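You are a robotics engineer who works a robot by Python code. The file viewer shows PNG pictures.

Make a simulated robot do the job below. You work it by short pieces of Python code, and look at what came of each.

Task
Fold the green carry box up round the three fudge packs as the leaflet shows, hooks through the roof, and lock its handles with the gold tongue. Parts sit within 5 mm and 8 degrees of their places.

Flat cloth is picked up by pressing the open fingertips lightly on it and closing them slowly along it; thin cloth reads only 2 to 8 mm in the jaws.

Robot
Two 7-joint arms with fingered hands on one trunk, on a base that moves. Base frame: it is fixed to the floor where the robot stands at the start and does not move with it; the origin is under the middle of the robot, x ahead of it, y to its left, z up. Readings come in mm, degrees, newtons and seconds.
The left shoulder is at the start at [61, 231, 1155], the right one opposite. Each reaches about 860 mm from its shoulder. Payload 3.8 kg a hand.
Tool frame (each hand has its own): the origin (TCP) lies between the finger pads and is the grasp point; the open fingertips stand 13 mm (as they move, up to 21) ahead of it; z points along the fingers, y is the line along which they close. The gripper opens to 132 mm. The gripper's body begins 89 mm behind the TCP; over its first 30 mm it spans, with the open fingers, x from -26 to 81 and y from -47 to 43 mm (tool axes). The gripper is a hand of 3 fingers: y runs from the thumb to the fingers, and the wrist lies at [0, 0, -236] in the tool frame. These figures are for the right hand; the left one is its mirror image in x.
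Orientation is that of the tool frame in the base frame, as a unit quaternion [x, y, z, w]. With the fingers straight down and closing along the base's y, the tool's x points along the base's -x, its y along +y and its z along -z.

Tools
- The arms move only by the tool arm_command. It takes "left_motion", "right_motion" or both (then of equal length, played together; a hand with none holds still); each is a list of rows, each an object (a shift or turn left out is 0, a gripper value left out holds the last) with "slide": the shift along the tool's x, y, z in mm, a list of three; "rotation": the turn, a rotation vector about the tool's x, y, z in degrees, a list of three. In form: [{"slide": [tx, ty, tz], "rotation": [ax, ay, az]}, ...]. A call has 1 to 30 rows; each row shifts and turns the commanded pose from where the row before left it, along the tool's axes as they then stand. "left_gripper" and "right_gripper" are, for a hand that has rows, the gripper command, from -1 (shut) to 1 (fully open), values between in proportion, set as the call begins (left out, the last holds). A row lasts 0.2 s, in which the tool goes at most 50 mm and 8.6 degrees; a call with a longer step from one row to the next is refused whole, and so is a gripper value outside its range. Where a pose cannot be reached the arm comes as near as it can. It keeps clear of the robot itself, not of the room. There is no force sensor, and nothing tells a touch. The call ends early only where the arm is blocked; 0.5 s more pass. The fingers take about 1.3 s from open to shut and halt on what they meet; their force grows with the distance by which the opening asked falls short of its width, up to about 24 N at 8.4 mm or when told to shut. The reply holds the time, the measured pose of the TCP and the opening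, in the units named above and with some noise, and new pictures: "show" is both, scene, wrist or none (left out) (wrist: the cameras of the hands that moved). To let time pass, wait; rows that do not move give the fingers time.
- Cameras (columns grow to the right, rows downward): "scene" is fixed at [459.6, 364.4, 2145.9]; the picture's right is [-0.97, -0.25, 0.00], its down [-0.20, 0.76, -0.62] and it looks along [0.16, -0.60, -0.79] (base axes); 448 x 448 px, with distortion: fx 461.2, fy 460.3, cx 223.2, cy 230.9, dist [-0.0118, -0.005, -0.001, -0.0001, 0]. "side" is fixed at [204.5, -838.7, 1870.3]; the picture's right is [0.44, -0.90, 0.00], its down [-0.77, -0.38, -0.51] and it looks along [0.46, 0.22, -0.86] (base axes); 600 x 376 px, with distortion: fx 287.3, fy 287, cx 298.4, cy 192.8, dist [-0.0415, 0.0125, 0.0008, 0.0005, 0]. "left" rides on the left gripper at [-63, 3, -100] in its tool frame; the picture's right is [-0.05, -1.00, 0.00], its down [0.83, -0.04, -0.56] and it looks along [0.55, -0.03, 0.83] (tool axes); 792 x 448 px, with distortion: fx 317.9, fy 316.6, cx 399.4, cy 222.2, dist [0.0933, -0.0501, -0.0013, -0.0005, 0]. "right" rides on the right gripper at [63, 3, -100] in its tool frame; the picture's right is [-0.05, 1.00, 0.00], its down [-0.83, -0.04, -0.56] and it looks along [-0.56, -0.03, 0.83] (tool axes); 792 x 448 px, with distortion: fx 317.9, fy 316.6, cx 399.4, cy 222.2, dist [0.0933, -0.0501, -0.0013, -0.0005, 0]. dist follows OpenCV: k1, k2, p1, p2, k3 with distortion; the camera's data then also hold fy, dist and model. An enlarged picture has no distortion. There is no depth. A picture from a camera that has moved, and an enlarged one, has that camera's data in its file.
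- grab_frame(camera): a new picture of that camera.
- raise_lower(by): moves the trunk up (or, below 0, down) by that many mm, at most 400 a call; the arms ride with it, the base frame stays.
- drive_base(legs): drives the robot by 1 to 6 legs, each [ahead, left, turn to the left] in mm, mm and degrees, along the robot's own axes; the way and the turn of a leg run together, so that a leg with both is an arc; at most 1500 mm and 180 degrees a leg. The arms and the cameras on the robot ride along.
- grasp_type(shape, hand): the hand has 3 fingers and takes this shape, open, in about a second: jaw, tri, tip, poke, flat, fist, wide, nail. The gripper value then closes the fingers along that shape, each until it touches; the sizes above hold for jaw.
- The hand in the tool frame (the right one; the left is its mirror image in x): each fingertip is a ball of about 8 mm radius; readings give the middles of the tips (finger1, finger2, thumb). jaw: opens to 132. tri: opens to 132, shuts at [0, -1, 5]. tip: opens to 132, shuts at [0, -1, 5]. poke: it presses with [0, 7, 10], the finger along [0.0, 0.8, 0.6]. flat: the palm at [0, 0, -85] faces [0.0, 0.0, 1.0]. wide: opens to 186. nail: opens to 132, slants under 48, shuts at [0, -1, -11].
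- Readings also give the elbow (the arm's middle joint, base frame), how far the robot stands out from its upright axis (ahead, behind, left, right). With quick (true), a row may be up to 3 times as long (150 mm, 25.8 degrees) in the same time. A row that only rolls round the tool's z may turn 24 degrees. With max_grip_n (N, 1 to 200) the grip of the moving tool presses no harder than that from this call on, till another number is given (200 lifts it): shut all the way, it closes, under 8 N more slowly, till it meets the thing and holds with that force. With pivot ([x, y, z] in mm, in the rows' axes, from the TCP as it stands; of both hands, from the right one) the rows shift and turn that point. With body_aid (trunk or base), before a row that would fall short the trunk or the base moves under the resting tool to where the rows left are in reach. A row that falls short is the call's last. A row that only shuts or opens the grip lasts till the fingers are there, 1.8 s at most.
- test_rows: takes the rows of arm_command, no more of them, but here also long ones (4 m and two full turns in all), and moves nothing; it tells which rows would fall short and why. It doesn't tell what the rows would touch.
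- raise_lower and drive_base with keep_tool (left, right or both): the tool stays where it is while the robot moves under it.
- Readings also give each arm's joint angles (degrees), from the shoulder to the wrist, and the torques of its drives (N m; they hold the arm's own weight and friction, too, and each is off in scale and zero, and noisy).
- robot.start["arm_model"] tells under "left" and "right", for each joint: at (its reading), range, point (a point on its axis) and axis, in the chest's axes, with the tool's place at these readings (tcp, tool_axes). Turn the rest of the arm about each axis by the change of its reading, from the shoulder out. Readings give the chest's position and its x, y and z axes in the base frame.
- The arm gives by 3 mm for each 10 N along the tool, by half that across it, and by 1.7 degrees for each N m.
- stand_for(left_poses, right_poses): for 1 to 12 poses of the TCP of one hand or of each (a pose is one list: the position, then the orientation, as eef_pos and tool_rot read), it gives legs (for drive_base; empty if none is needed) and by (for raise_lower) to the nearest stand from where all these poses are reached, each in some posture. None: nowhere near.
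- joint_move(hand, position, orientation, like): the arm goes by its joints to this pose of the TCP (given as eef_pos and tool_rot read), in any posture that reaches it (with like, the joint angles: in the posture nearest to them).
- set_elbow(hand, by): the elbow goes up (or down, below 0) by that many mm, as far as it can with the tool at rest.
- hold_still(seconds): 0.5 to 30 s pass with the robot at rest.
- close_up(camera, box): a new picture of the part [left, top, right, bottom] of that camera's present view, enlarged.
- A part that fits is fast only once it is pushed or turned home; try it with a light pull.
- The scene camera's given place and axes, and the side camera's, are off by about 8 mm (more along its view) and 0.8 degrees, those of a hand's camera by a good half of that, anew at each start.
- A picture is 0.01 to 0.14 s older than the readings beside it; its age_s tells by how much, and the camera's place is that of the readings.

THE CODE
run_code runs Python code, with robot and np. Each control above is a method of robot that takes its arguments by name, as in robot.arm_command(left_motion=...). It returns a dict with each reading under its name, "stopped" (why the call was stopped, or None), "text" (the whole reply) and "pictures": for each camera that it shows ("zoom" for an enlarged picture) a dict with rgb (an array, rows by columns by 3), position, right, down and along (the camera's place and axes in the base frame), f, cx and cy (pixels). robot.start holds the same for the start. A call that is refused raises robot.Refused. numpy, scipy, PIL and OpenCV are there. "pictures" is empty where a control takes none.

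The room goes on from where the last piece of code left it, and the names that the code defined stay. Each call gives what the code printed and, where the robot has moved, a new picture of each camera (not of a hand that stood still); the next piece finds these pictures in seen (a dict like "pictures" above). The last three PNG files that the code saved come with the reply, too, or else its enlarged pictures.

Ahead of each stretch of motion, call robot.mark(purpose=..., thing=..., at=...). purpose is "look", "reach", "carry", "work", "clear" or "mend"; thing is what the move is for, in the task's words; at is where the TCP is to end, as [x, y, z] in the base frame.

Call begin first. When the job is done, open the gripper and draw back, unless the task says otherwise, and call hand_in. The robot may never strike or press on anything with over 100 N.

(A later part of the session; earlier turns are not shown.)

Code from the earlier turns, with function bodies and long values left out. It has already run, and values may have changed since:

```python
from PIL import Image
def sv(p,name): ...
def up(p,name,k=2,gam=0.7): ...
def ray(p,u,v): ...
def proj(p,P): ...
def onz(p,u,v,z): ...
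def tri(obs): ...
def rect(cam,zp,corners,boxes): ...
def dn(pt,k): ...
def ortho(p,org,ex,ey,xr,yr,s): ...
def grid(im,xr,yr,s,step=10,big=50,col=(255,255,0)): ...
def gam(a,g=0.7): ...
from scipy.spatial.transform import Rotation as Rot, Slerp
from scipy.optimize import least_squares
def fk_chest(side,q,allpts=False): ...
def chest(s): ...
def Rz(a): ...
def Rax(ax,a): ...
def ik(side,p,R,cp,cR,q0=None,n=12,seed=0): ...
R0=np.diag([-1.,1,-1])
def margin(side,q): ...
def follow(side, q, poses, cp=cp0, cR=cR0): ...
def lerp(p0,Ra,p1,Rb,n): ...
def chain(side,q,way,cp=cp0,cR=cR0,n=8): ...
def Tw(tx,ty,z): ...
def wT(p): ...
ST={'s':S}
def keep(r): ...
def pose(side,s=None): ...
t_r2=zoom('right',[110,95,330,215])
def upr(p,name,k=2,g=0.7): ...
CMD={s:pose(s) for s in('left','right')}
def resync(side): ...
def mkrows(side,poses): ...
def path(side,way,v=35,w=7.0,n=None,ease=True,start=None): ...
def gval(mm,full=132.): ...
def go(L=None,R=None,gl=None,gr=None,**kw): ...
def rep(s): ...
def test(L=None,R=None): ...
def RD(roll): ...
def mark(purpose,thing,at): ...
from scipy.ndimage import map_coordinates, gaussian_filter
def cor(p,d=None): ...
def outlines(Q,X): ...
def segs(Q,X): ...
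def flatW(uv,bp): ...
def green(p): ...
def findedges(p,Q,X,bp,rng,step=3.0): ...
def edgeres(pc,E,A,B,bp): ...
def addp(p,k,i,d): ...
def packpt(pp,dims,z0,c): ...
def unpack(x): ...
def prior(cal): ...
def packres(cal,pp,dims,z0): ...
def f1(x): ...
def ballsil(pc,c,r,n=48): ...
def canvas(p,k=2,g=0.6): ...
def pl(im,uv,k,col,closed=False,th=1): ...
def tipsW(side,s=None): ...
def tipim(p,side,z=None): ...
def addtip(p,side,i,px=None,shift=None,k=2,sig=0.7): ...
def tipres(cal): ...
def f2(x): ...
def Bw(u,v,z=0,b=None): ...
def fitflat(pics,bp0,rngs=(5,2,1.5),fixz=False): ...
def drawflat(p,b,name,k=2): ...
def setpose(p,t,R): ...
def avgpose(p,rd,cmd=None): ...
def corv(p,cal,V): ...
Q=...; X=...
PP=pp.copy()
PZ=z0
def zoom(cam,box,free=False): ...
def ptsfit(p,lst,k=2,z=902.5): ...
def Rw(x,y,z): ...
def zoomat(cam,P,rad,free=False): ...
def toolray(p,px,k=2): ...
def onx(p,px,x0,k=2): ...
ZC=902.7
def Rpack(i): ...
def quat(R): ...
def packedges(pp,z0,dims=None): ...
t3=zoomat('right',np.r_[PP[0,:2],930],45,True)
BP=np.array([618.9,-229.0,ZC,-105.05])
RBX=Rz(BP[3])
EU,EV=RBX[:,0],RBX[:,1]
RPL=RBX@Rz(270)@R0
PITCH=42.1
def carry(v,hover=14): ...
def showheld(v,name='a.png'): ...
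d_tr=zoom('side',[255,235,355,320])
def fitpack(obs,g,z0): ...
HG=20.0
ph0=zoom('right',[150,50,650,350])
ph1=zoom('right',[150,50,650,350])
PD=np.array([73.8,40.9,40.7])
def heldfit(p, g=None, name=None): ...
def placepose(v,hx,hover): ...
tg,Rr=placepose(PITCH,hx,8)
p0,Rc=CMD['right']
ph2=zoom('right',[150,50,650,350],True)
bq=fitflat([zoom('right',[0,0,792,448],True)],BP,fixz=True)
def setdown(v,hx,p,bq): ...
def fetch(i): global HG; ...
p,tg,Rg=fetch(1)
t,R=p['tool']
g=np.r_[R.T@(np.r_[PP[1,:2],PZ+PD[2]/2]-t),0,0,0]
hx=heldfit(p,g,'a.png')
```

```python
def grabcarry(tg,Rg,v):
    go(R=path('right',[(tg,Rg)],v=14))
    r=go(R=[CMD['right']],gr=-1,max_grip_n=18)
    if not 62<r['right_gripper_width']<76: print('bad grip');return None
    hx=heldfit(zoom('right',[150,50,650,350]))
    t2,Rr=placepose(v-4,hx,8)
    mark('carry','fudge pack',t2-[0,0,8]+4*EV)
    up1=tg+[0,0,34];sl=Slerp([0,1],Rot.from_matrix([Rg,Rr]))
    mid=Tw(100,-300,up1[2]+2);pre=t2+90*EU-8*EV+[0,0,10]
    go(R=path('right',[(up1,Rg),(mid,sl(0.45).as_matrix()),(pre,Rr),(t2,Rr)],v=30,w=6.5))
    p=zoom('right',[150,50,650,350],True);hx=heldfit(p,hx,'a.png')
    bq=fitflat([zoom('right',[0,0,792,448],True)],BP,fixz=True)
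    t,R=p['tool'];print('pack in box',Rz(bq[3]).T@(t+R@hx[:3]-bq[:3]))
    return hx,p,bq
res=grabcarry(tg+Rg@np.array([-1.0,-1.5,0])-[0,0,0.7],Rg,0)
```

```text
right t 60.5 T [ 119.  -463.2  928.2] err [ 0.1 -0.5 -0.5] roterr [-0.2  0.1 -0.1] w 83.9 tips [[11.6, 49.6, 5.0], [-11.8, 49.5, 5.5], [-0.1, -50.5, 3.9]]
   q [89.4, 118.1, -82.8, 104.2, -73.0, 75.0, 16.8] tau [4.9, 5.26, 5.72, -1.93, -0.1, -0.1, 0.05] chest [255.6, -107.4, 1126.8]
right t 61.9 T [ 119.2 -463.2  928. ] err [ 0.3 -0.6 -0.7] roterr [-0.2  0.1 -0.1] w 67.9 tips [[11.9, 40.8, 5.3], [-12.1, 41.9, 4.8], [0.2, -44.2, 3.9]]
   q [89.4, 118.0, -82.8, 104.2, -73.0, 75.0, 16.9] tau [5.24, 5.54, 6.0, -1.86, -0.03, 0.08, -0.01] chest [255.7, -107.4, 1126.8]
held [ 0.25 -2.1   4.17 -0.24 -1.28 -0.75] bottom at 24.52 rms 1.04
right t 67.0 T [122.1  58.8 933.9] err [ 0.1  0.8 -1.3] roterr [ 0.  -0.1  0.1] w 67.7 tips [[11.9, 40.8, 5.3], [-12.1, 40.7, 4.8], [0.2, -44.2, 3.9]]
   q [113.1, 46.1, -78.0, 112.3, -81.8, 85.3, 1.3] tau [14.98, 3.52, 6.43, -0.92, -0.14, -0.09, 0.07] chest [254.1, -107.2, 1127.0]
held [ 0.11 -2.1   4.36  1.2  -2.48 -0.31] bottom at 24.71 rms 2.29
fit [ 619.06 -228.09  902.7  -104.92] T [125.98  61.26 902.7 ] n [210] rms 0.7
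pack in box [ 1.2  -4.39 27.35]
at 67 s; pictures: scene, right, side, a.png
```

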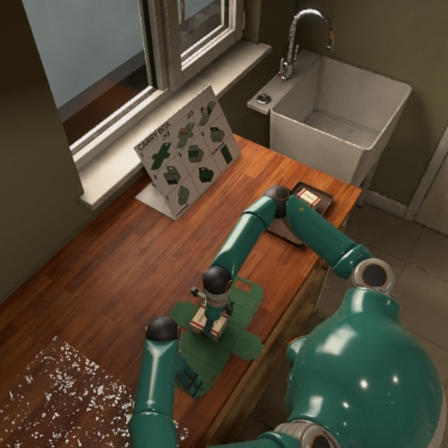

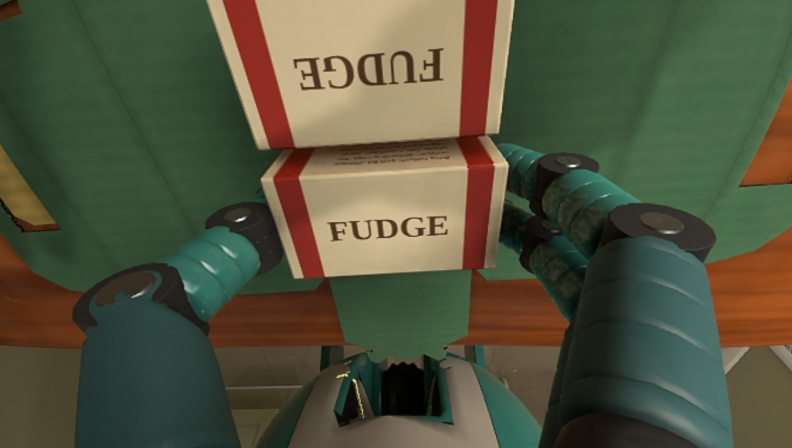

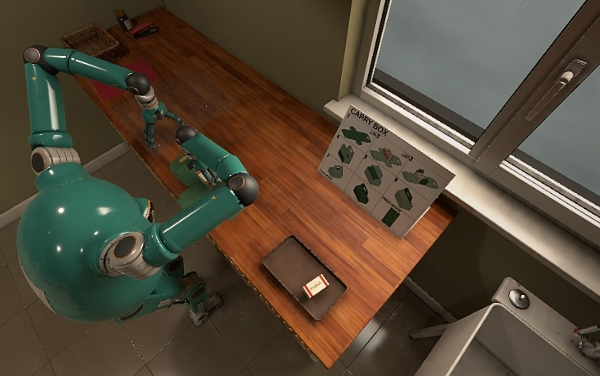

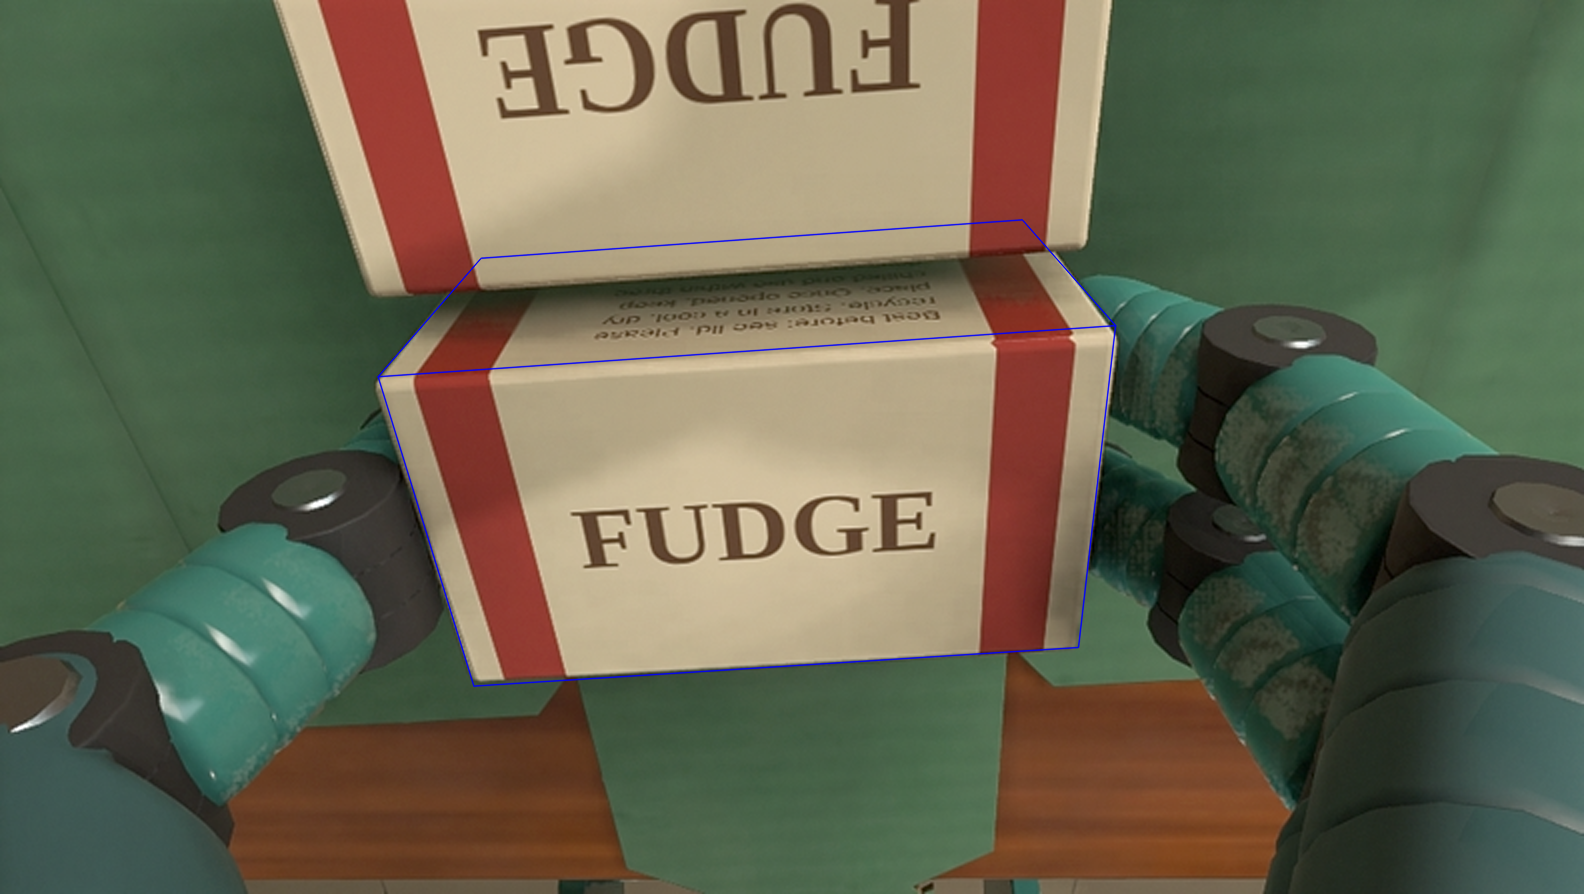

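```python
hx,p,bq=res
def inbox(P,b=None):
    b=BP if b is None else b
    return (np.asarray(P)-b[:3])@Rz(b[3])
for px in((367,297),(1089,247)): print('first',inbox(onz(cor(p),*dn(px,2),ZC+PD[2]),bq))
zt=(p['tool'][0]+p['tool'][1]@hx[:3])[2]+PD[2]/2
for px in((379,383),(1115,333),(473,684),(1079,647)): print('held',inbox(onz(cor(p),*dn(px,2),zt),bq))
hx2=np.array([-0.1,-2.1,4.25,0,0,0])
setdown(0,hx2,p,bq)
p,tg,Rg=fetch(2)
t,R=p['tool'];g=np.r_[R.T@(np.r_[PP[2,:2],PZ+PD[2]/2]-t),0,0,0];hx=heldfit(p,g,'a.png');print(g,ST['s']['right_fingertips'])
```

```text
first [-36.83  23.08  40.7 ]
first [36.92 22.78 40.7 ]
held [-35.11  16.57  47.7 ]
held [38.24 16.44 47.7 ]
held [-36.26 -24.81  47.7 ]
held [ 38.48 -24.41  47.7 ]
right t 67.8 T [125.5  59.4 928.1] err [-1.  -0.1  0.2] roterr [ 0.1 -0.1  0.1] w 67.7 tips [[11.9, 40.8, 5.3], [-12.1, 40.7, 4.8], [0.2, -44.2, 3.9]]
   q [112.4, 45.8, -78.4, 111.5, -82.6, 84.8, 0.6] tau [15.38, 3.44, 6.5, -0.69, -0.07, -0.04, -0.01] chest [254.2, -107.2, 1127.0]
right t 69.2 T [125.5  59.5 928.1] err [-1.   0.   0.2] roterr [ 0.1 -0.1  0.1] w 87.1 tips [[12.1, 53.1, 5.0], [-12.8, 52.3, 5.2], [-0.6, -54.1, 3.6]]
   q [112.4, 45.8, -78.4, 111.5, -82.7, 84.8, 0.5] tau [15.28, 3.9, 6.19, -0.62, -0.05, -0.02, 0.01] chest [254.1, -107.1, 1127.0]
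right t 73.4 T [ 123.4 -534.2  972.7] err [-1.2 -1.1  0.7] roterr [ 0.1 -0.1 -0.1] w 84.2 tips [[11.9, 51.0, 4.9], [-12.0, 51.5, 5.5], [-0.4, -50.6, 3.8]]
   q [95.9, 117.6, -85.6, 88.1, -71.0, 83.4, 6.5] tau [4.85, 5.0, 6.03, -1.51, -0.11, -0.12, 0.05] chest [253.8, -107.1, 1127.4]
held [-2.36 -0.72 47.68 -1.37 -4.67 -0.47] bottom at 68.03 rms 2.08
[-1.47  0.25 46.9   0.    0.    0.  ] [[11.9, 51.0, 4.9], [-12.0, 51.5, 5.5], [-0.4, -50.6, 3.8]]
at 73 s; pictures: scene, right, side, a.png
```

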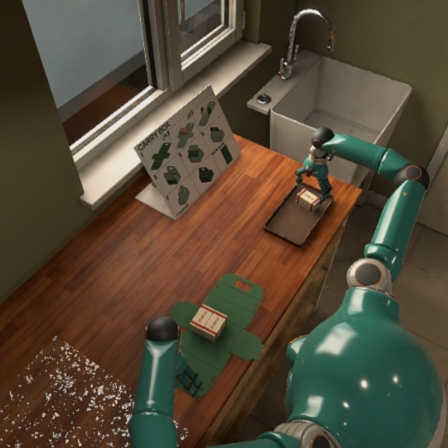

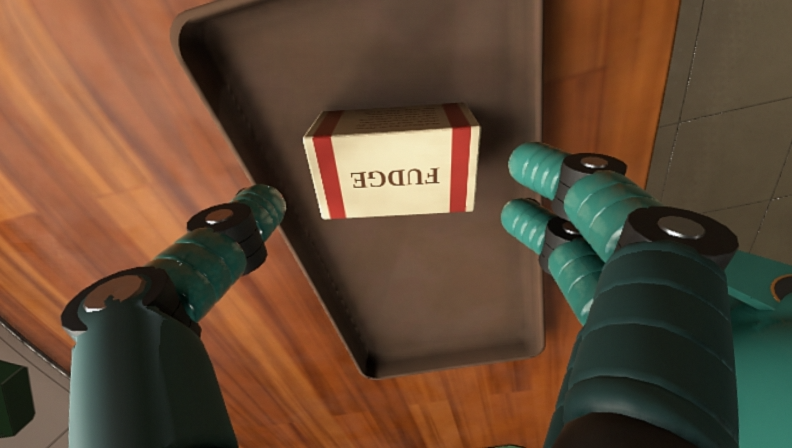

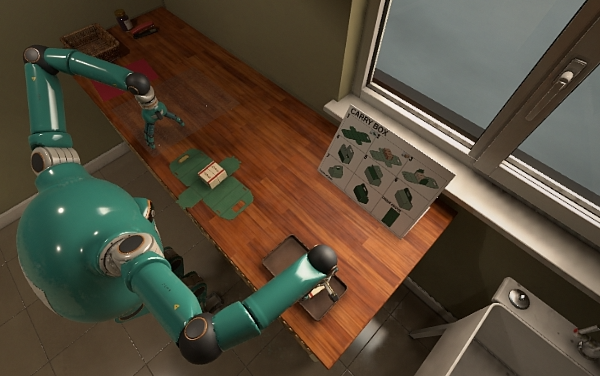

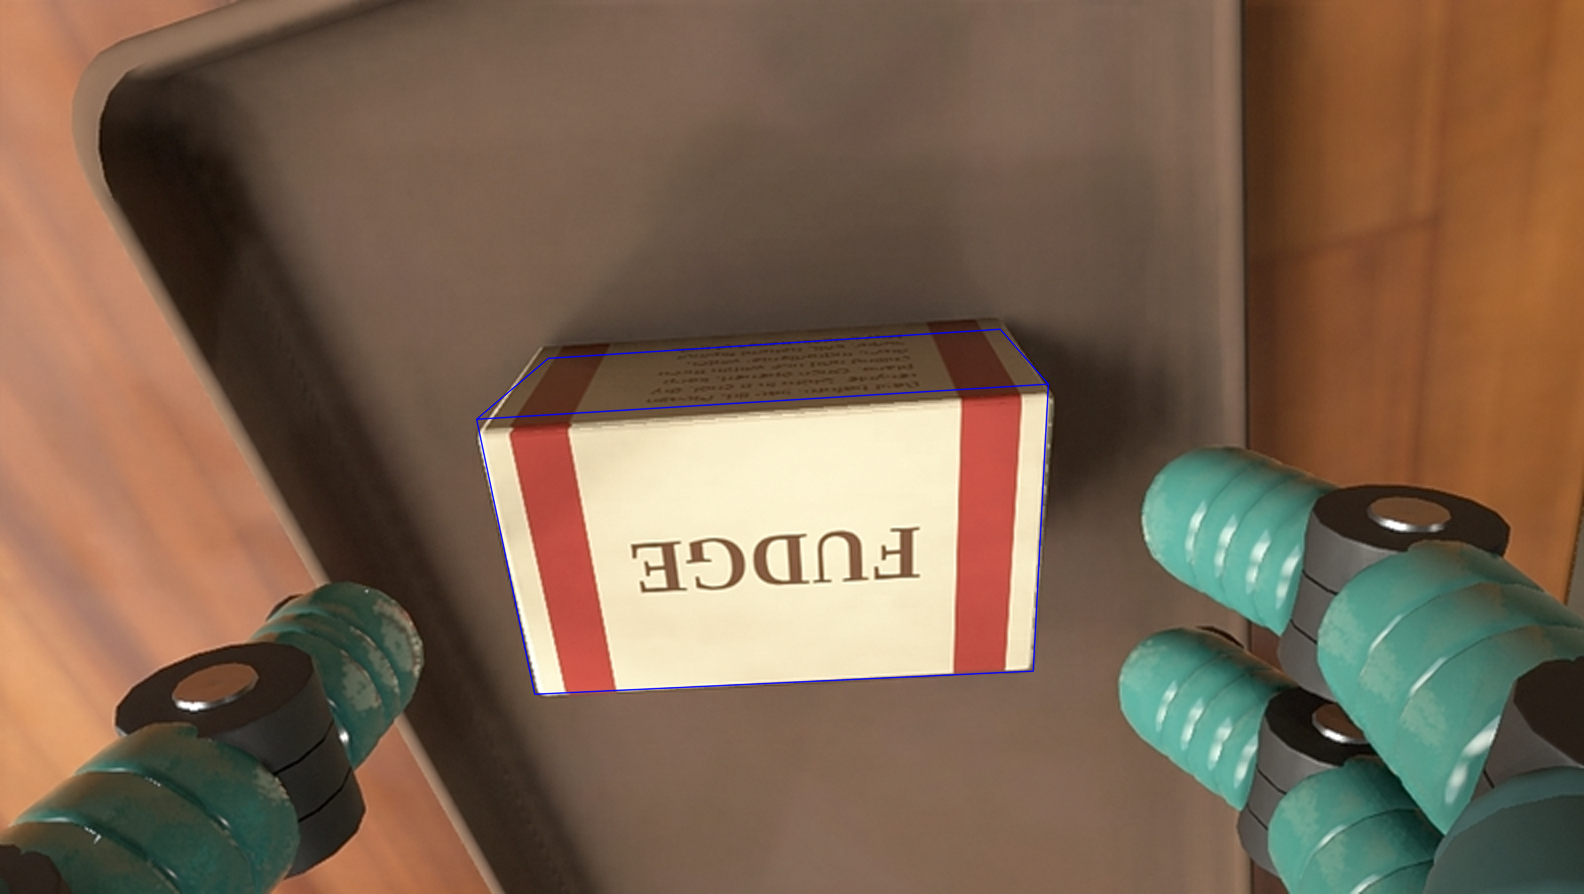

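```python
res=grabcarry(tg+Rg@np.array([-1.2,-0.7,0])-[0,0,0.7],Rg,-42.4)
```

```text
right t 74.9 T [ 125.5 -533.   929.3] err [-0.1 -0.9  0.6] roterr [-0.1 -0.1  0. ] w 84.2 tips [[11.9, 51.0, 4.9], [-12.0, 51.5, 5.5], [-0.4, -50.6, 3.8]]
   q [92.0, 116.2, -89.1, 89.6, -70.4, 75.5, 6.9] tau [5.22, 6.03, 5.7, -1.61, -0.05, -0.02, 0.04] chest [253.9, -107.1, 1127.4]
right t 76.4 T [ 125.2 -533.2  929.5] err [-0.4 -1.1  0.8] roterr [-0.1 -0.1  0. ] w 68.0 tips [[11.6, 41.1, 4.6], [-12.4, 41.2, 4.1], [0.0, -43.9, 4.0]]
   q [92.0, 116.2, -89.1, 89.7, -70.4, 75.5, 6.9] tau [5.4, 5.36, 6.04, -2.13, -0.03, 0.04, 0.0] chest [253.9, -107.1, 1127.4]
held [ 0.37 -1.98  4.33 -0.59 -2.19 -0.58] bottom at 24.68 rms 1.33
right t 81.4 T [ 79.7  55.1 935.4] err [ 0.1 -0.1  0. ] roterr [0.1 0.1 0. ] w 67.6 tips [[11.6, 41.1, 4.6], [-12.4, 41.2, 4.1], [0.0, -43.9, 4.0]]
   q [114.9, 46.8, -79.2, 120.3, -80.9, 82.9, 8.6] tau [14.13, 3.29, 6.26, -0.94, -0.12, -0.09, 0.01] chest [253.7, -106.7, 1128.1]
held [ 0.53 -2.08  4.61  0.57 -0.38  0.07] bottom at 24.96 rms 1.69
fit [ 618.15 -227.84  902.7  -104.97] T [125.03  61.2  902.7 ] n [132] rms 0.27
pack in box [  1.33 -45.37  28.09]
at 81 s; pictures: scene, right, side, a.png
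```

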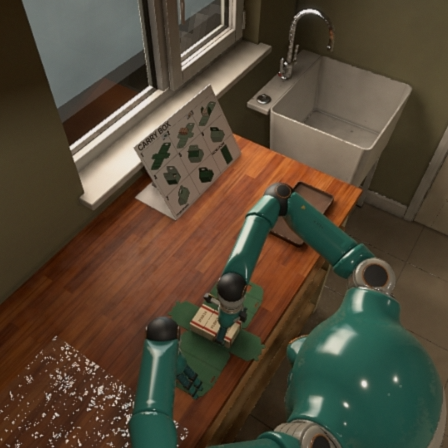

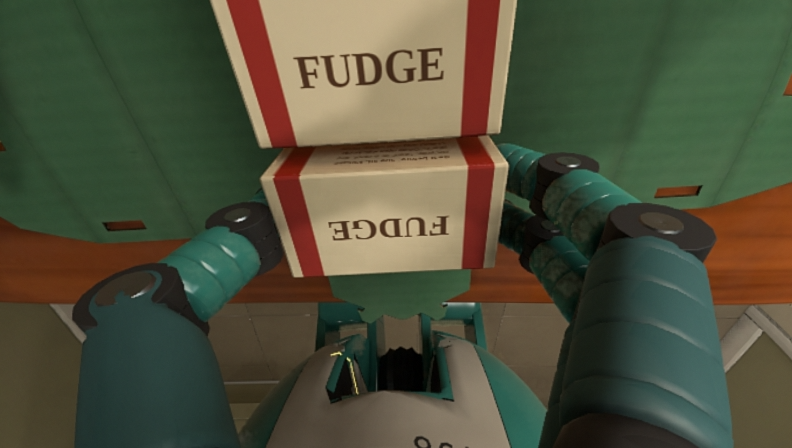

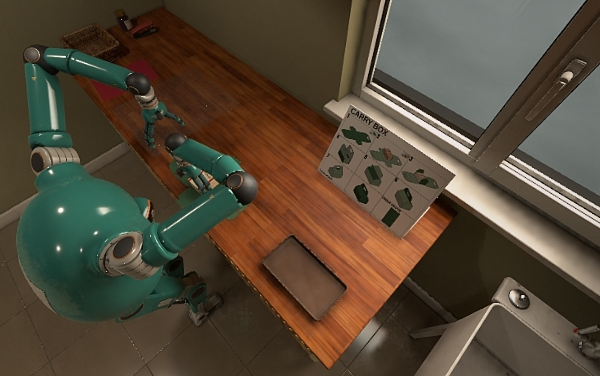

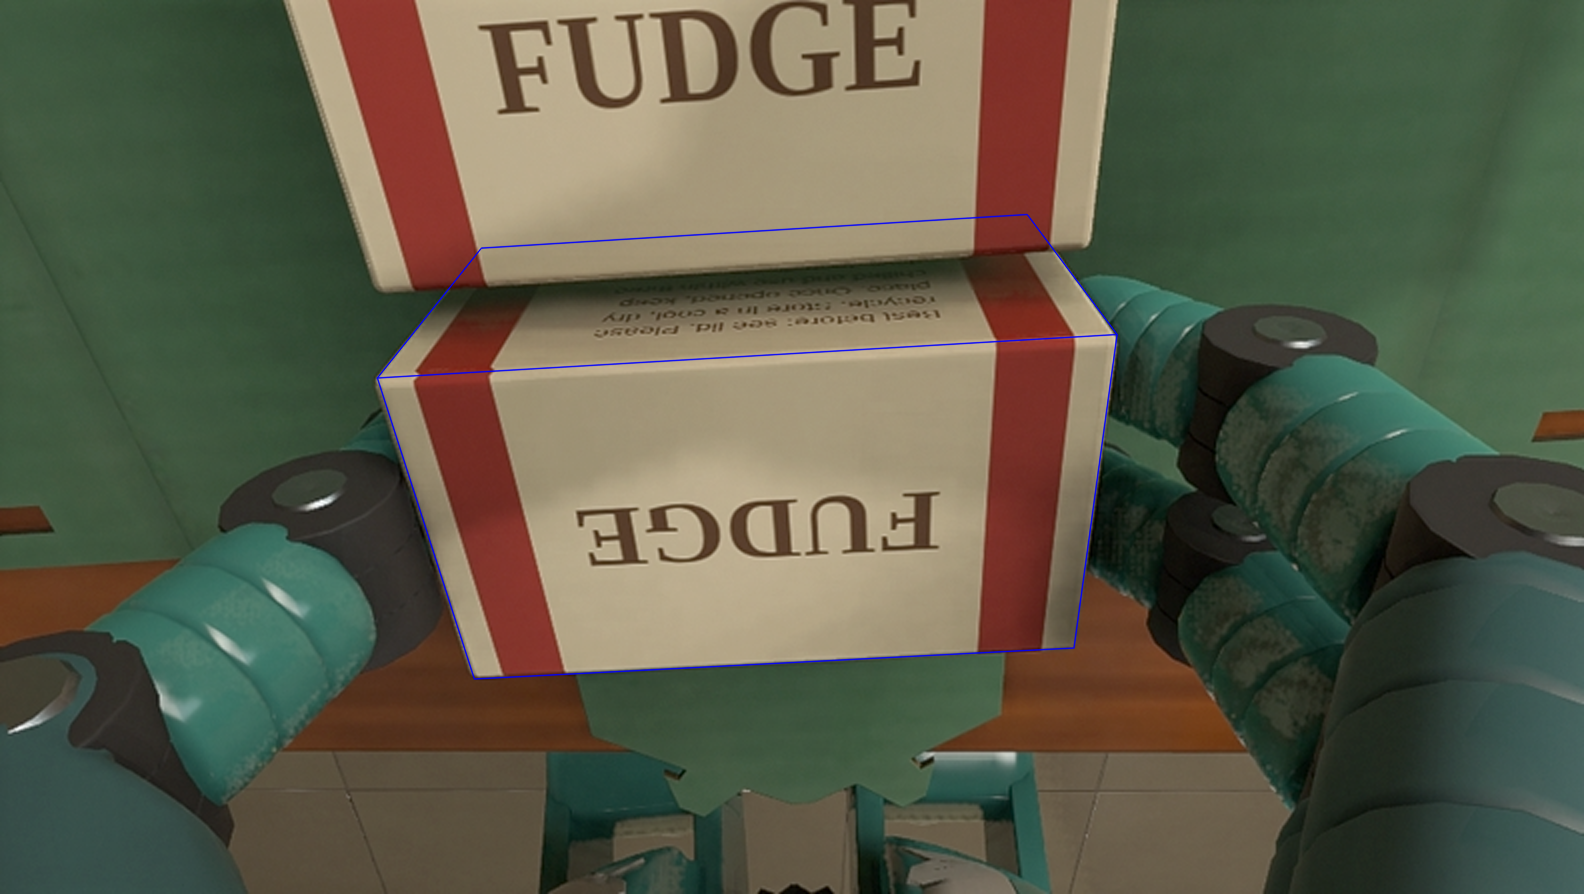

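```python
hx,p,bq=res
for px in((374,293),(1092,246)): print('second',inbox(onz(cor(p),*dn(px,2),ZC+PD[2]),bq))
setdown(-41.8,np.array([0.2,-2.1,4.5,0,0,0]),p,bq)
p0,Rc=CMD['right'];RPR=RBX@Rz(180)@R0
pk=Bw(190,0,110)
mark('clear','fudge pack',pk)
r=go(R=path('right',[(p0+[0,0,42],Rc),(p0*0.5+pk*0.5+[0,0,35],Slerp([0,1],Rot.from_matrix([Rc,RPR]))(0.45).as_matrix()),(pk,RPR)],v=30,w=7.5))
def drawall(p,name=None,k=2,packs=(42.6,0,-42.0)):
    im=canvas(p,k,0.7)
    for o in outlines(Q,X): pl(im,proj(cor(p),flatW(o,BP)),k,(255,255,0),True)
    for v in packs:
        for e in packedges(np.r_[Bw(0,v)[:2],BP[3]],ZC)[:1]: pl(im,proj(cor(p),e),k,(0,0,255))
    if name: Image.fromarray(im).save(name)
    return im
drawall(zoomat('scene',Bw(0,0,20),100),'a.png',3);drawall(zoomat('left',Bw(0,0,20),90,True),'b.png');drawall(zoomat('right',Bw(0,0,20),90,True),'c.png')
```

```text
second [-36.4  -18.37  40.7 ]
second [ 37.51 -18.71  40.7 ]
right t 82.5 T [ 85.3  55.3 927.9] err [ 1.9 -1.5  0.6] roterr [0.2 0.2 0. ] w 67.6 tips [[11.6, 41.1, 4.6], [-12.4, 41.2, 4.1], [0.0, -43.9, 4.0]]
   q [114.1, 46.3, -79.8, 119.6, -82.0, 82.4, 8.1] tau [14.29, 3.48, 6.01, -0.58, -0.12, -0.08, 0.05] chest [253.6, -106.7, 1128.1]
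right t 83.8 T [ 85.1  55.4 927.9] err [ 1.7 -1.3  0.6] roterr [0.2 0.2 0. ] w 88.8 tips [[11.3, 52.8, 5.9], [-11.4, 52.0, 5.2], [0.0, -53.9, 4.3]]
   q [114.1, 46.3, -79.8, 119.6, -82.0, 82.4, 8.1] tau [14.49, 3.76, 5.84, -0.64, -0.03, -0.01, 0.0] chest [253.6, -106.6, 1128.1]
right t 87.3 T [ 140.5 -130.4 1013.6] err [ 1.3 -1.2  0.9] roterr [ 0.1  0.4 -0.2] w 88.9 tips [[11.3, 52.8, 5.9], [-11.4, 52.0, 5.2], [0.0, -53.9, 4.3]]
   q [119.2, 81.4, -80.3, 121.0, -69.3, 88.9, 65.5] tau [11.09, 1.84, 5.32, -1.83, -0.1, -0.08, 0.04] chest [253.8, -107.7, 1126.8]
at 87 s; pictures: scene, right, side, a.png, b.png, c.png
```

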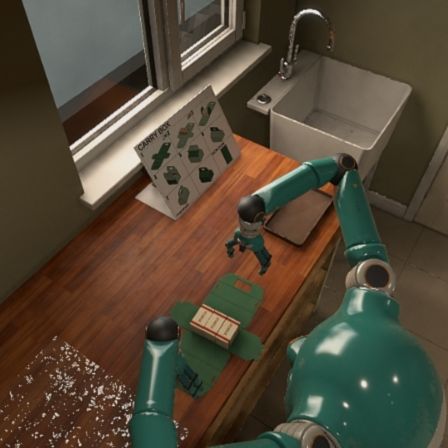

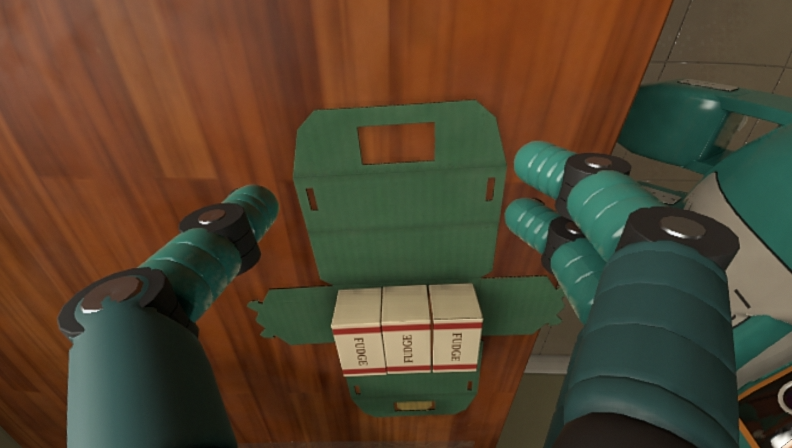

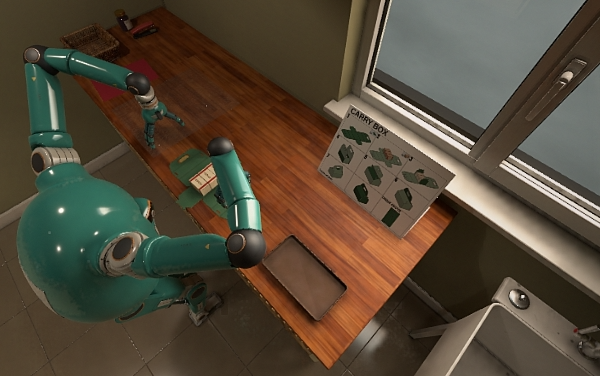

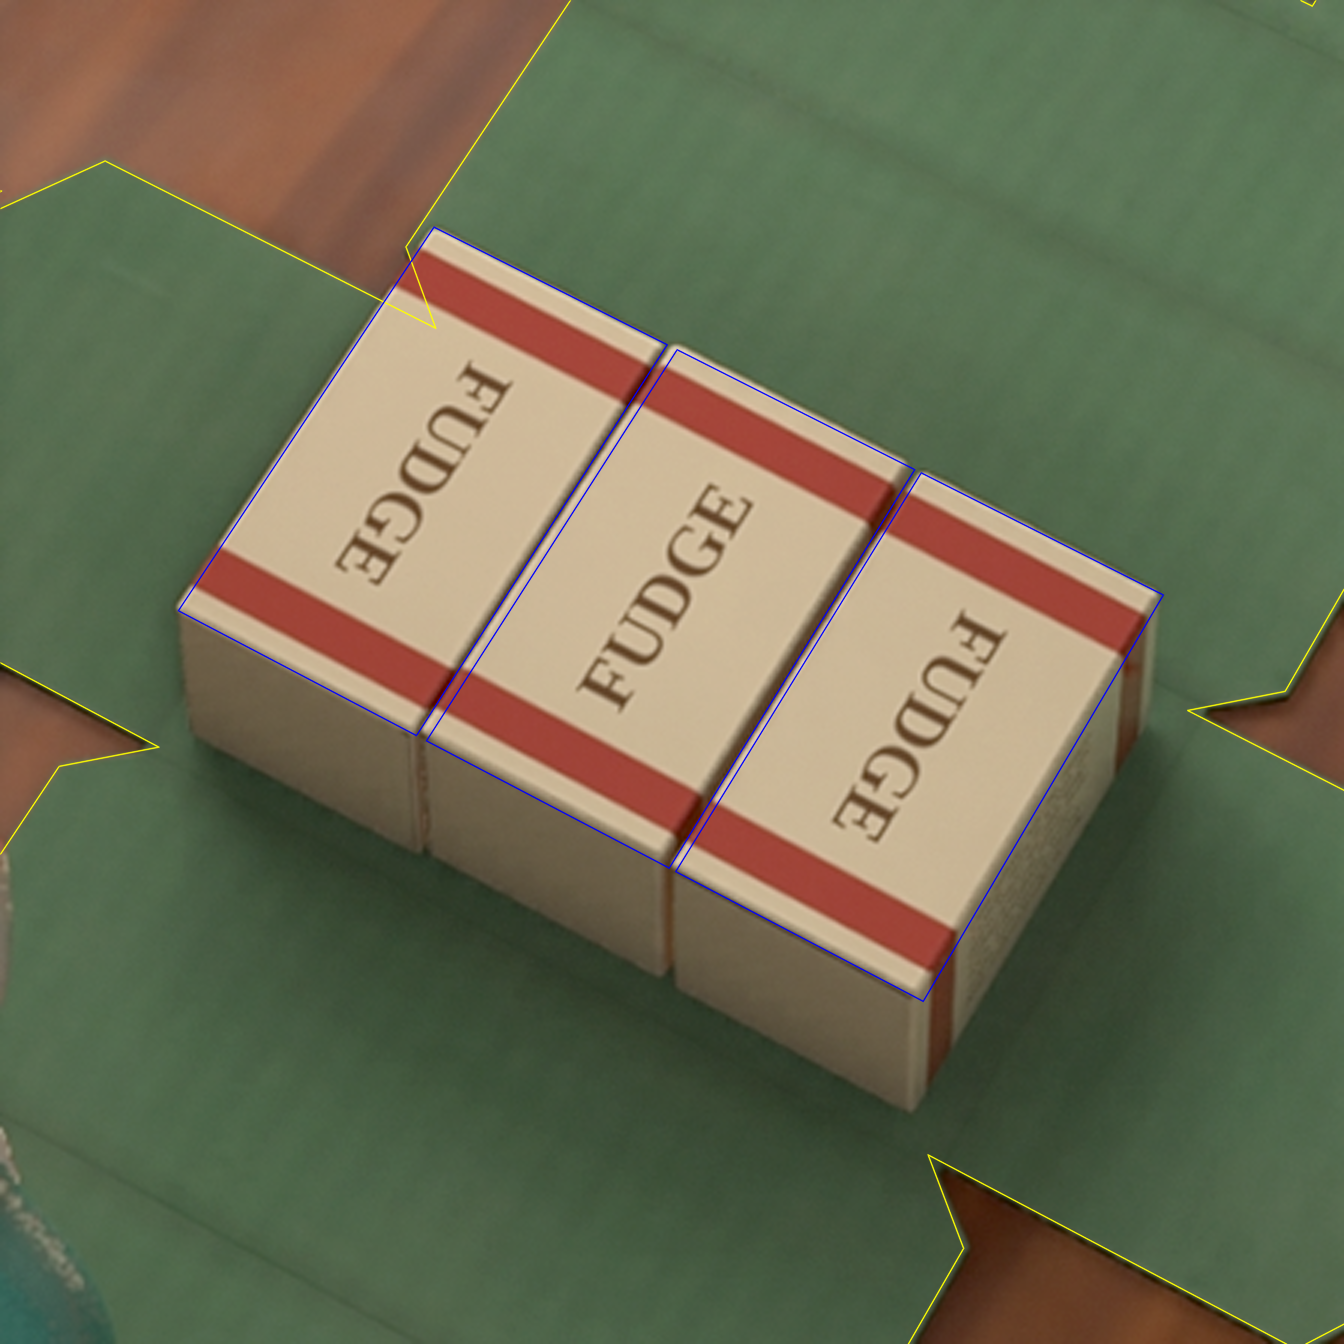

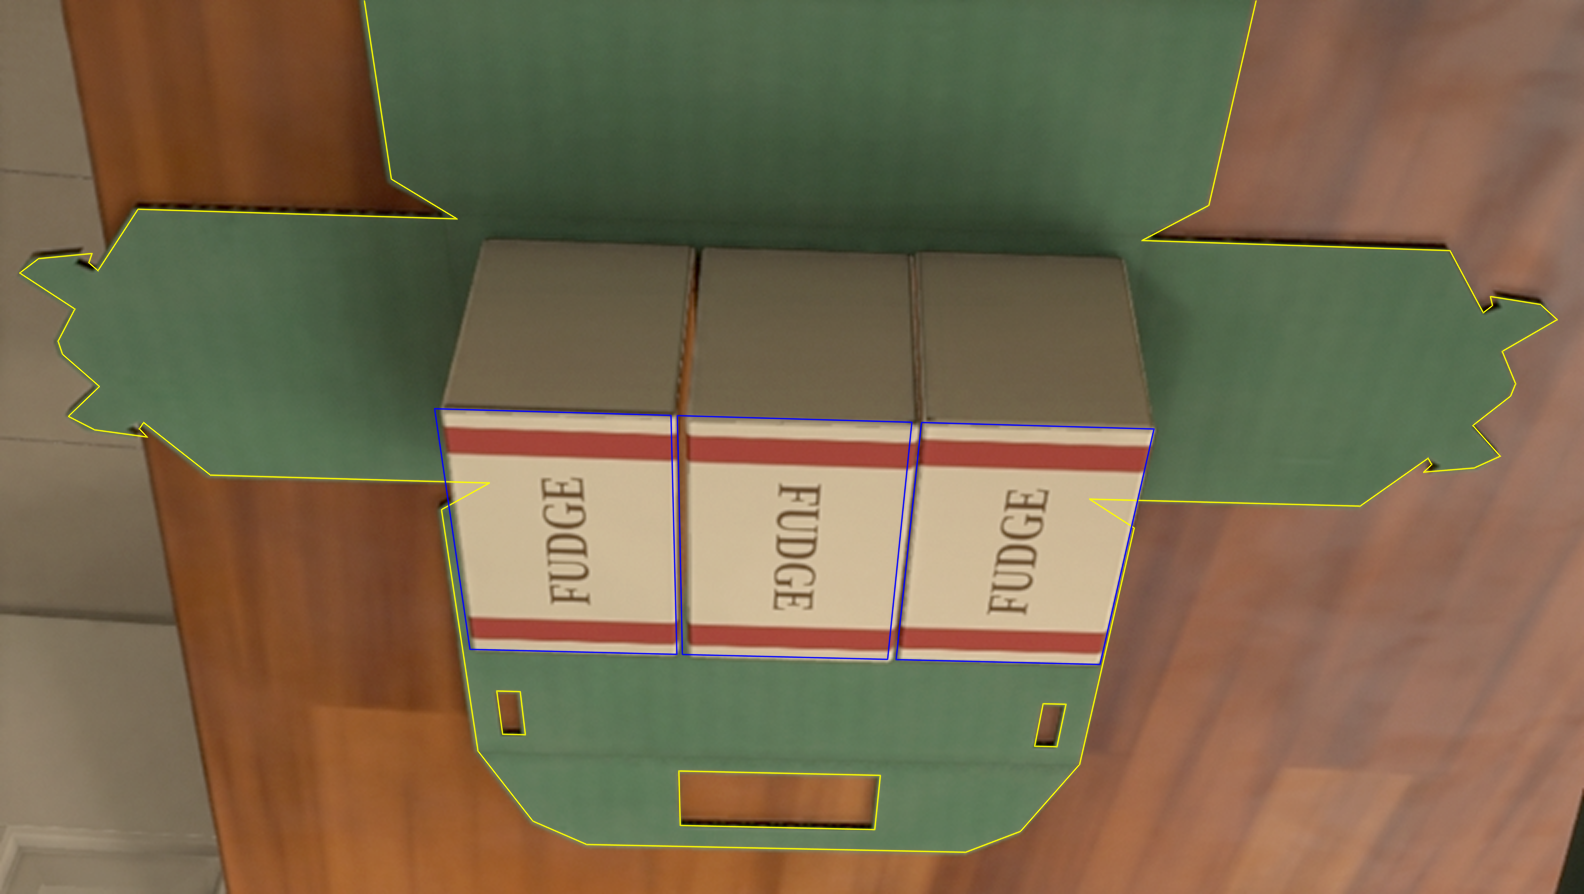

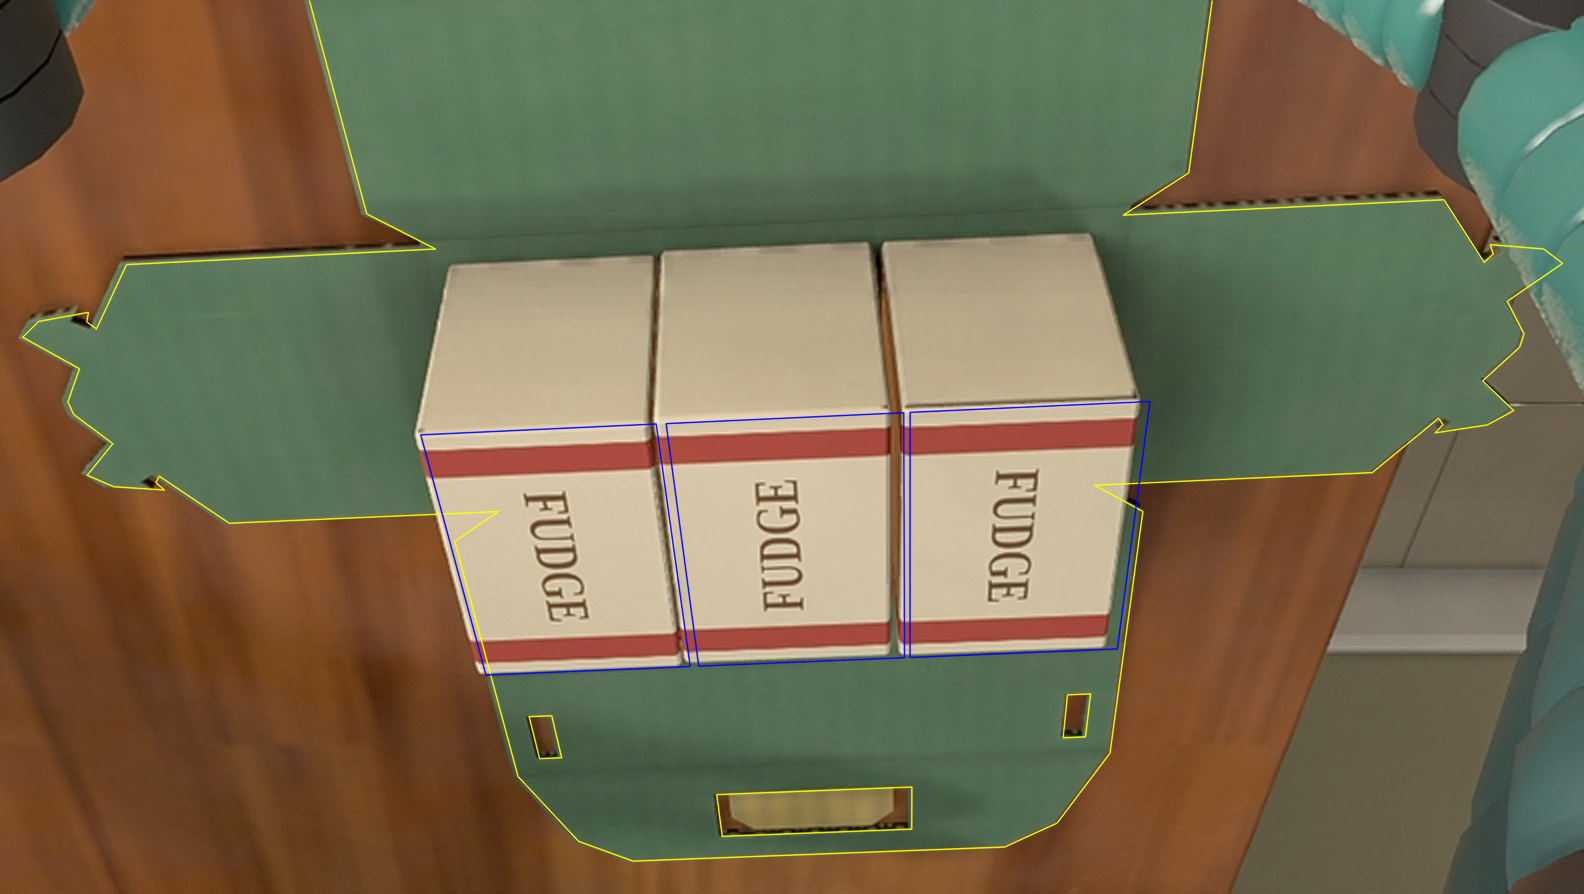

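```python
mark('reach','far gable of the green carry box',Bw(0,135,5))
r=keep(robot.grasp_type(shape='nail',hand='left'));rep('left')
RL0=RBX@Rz(180)@R0
r=go(L=path('left',[(Bw(-70,130,75),RL0),(Bw(0,140,30),RL0)],v=28),gl=gval(44))
n1=zoom('left',[200,100,600,330],True);up(n1,'a.png',2,0.55)
n2=zoomat('right',pose('left')[0]+[0,0,25],45,True);up(n2,'b.png',2,0.55)
n3=zoomat('side',pose('left')[0]+[0,0,25],70);up(n3,'c.png',2,0.55)
```

```text
left t 88.2 T [ 111.3  277.  1027.4] err [ 0.6  0.8 -0.3] roterr [ 0.1 -0.2 -0.2] w 132.2 tips [[-12.2, 74.2, 6.2], [12.6, 74.1, 5.0], [0.4, -75.7, 3.8]]
   q [150.6, 75.6, -116.7, 119.6, -59.8, 74.3, 60.5] tau [9.72, -1.67, 4.73, -2.65, 0.08, -0.07, 0.04] chest [253.9, -107.6, 1126.8]
left t 91.3 T [267.2  71.2 933. ] err [1.4 1.2 0.3] roterr [ 0.1 -0.2 -0.1] w 42.6 tips [[-12.2, 29.6, -10.6], [12.0, 30.3, -10.3], [-0.2, -31.0, -11.9]]
   q [131.1, 27.9, -109.5, 69.0, -55.9, 70.6, 57.2] tau [16.06, 7.3, 4.16, -3.15, 0.01, -0.24, 0.02] chest [253.8, -107.5, 1127.0]
at 91 s; pictures: scene, left, side, a.png, b.png, c.png
```

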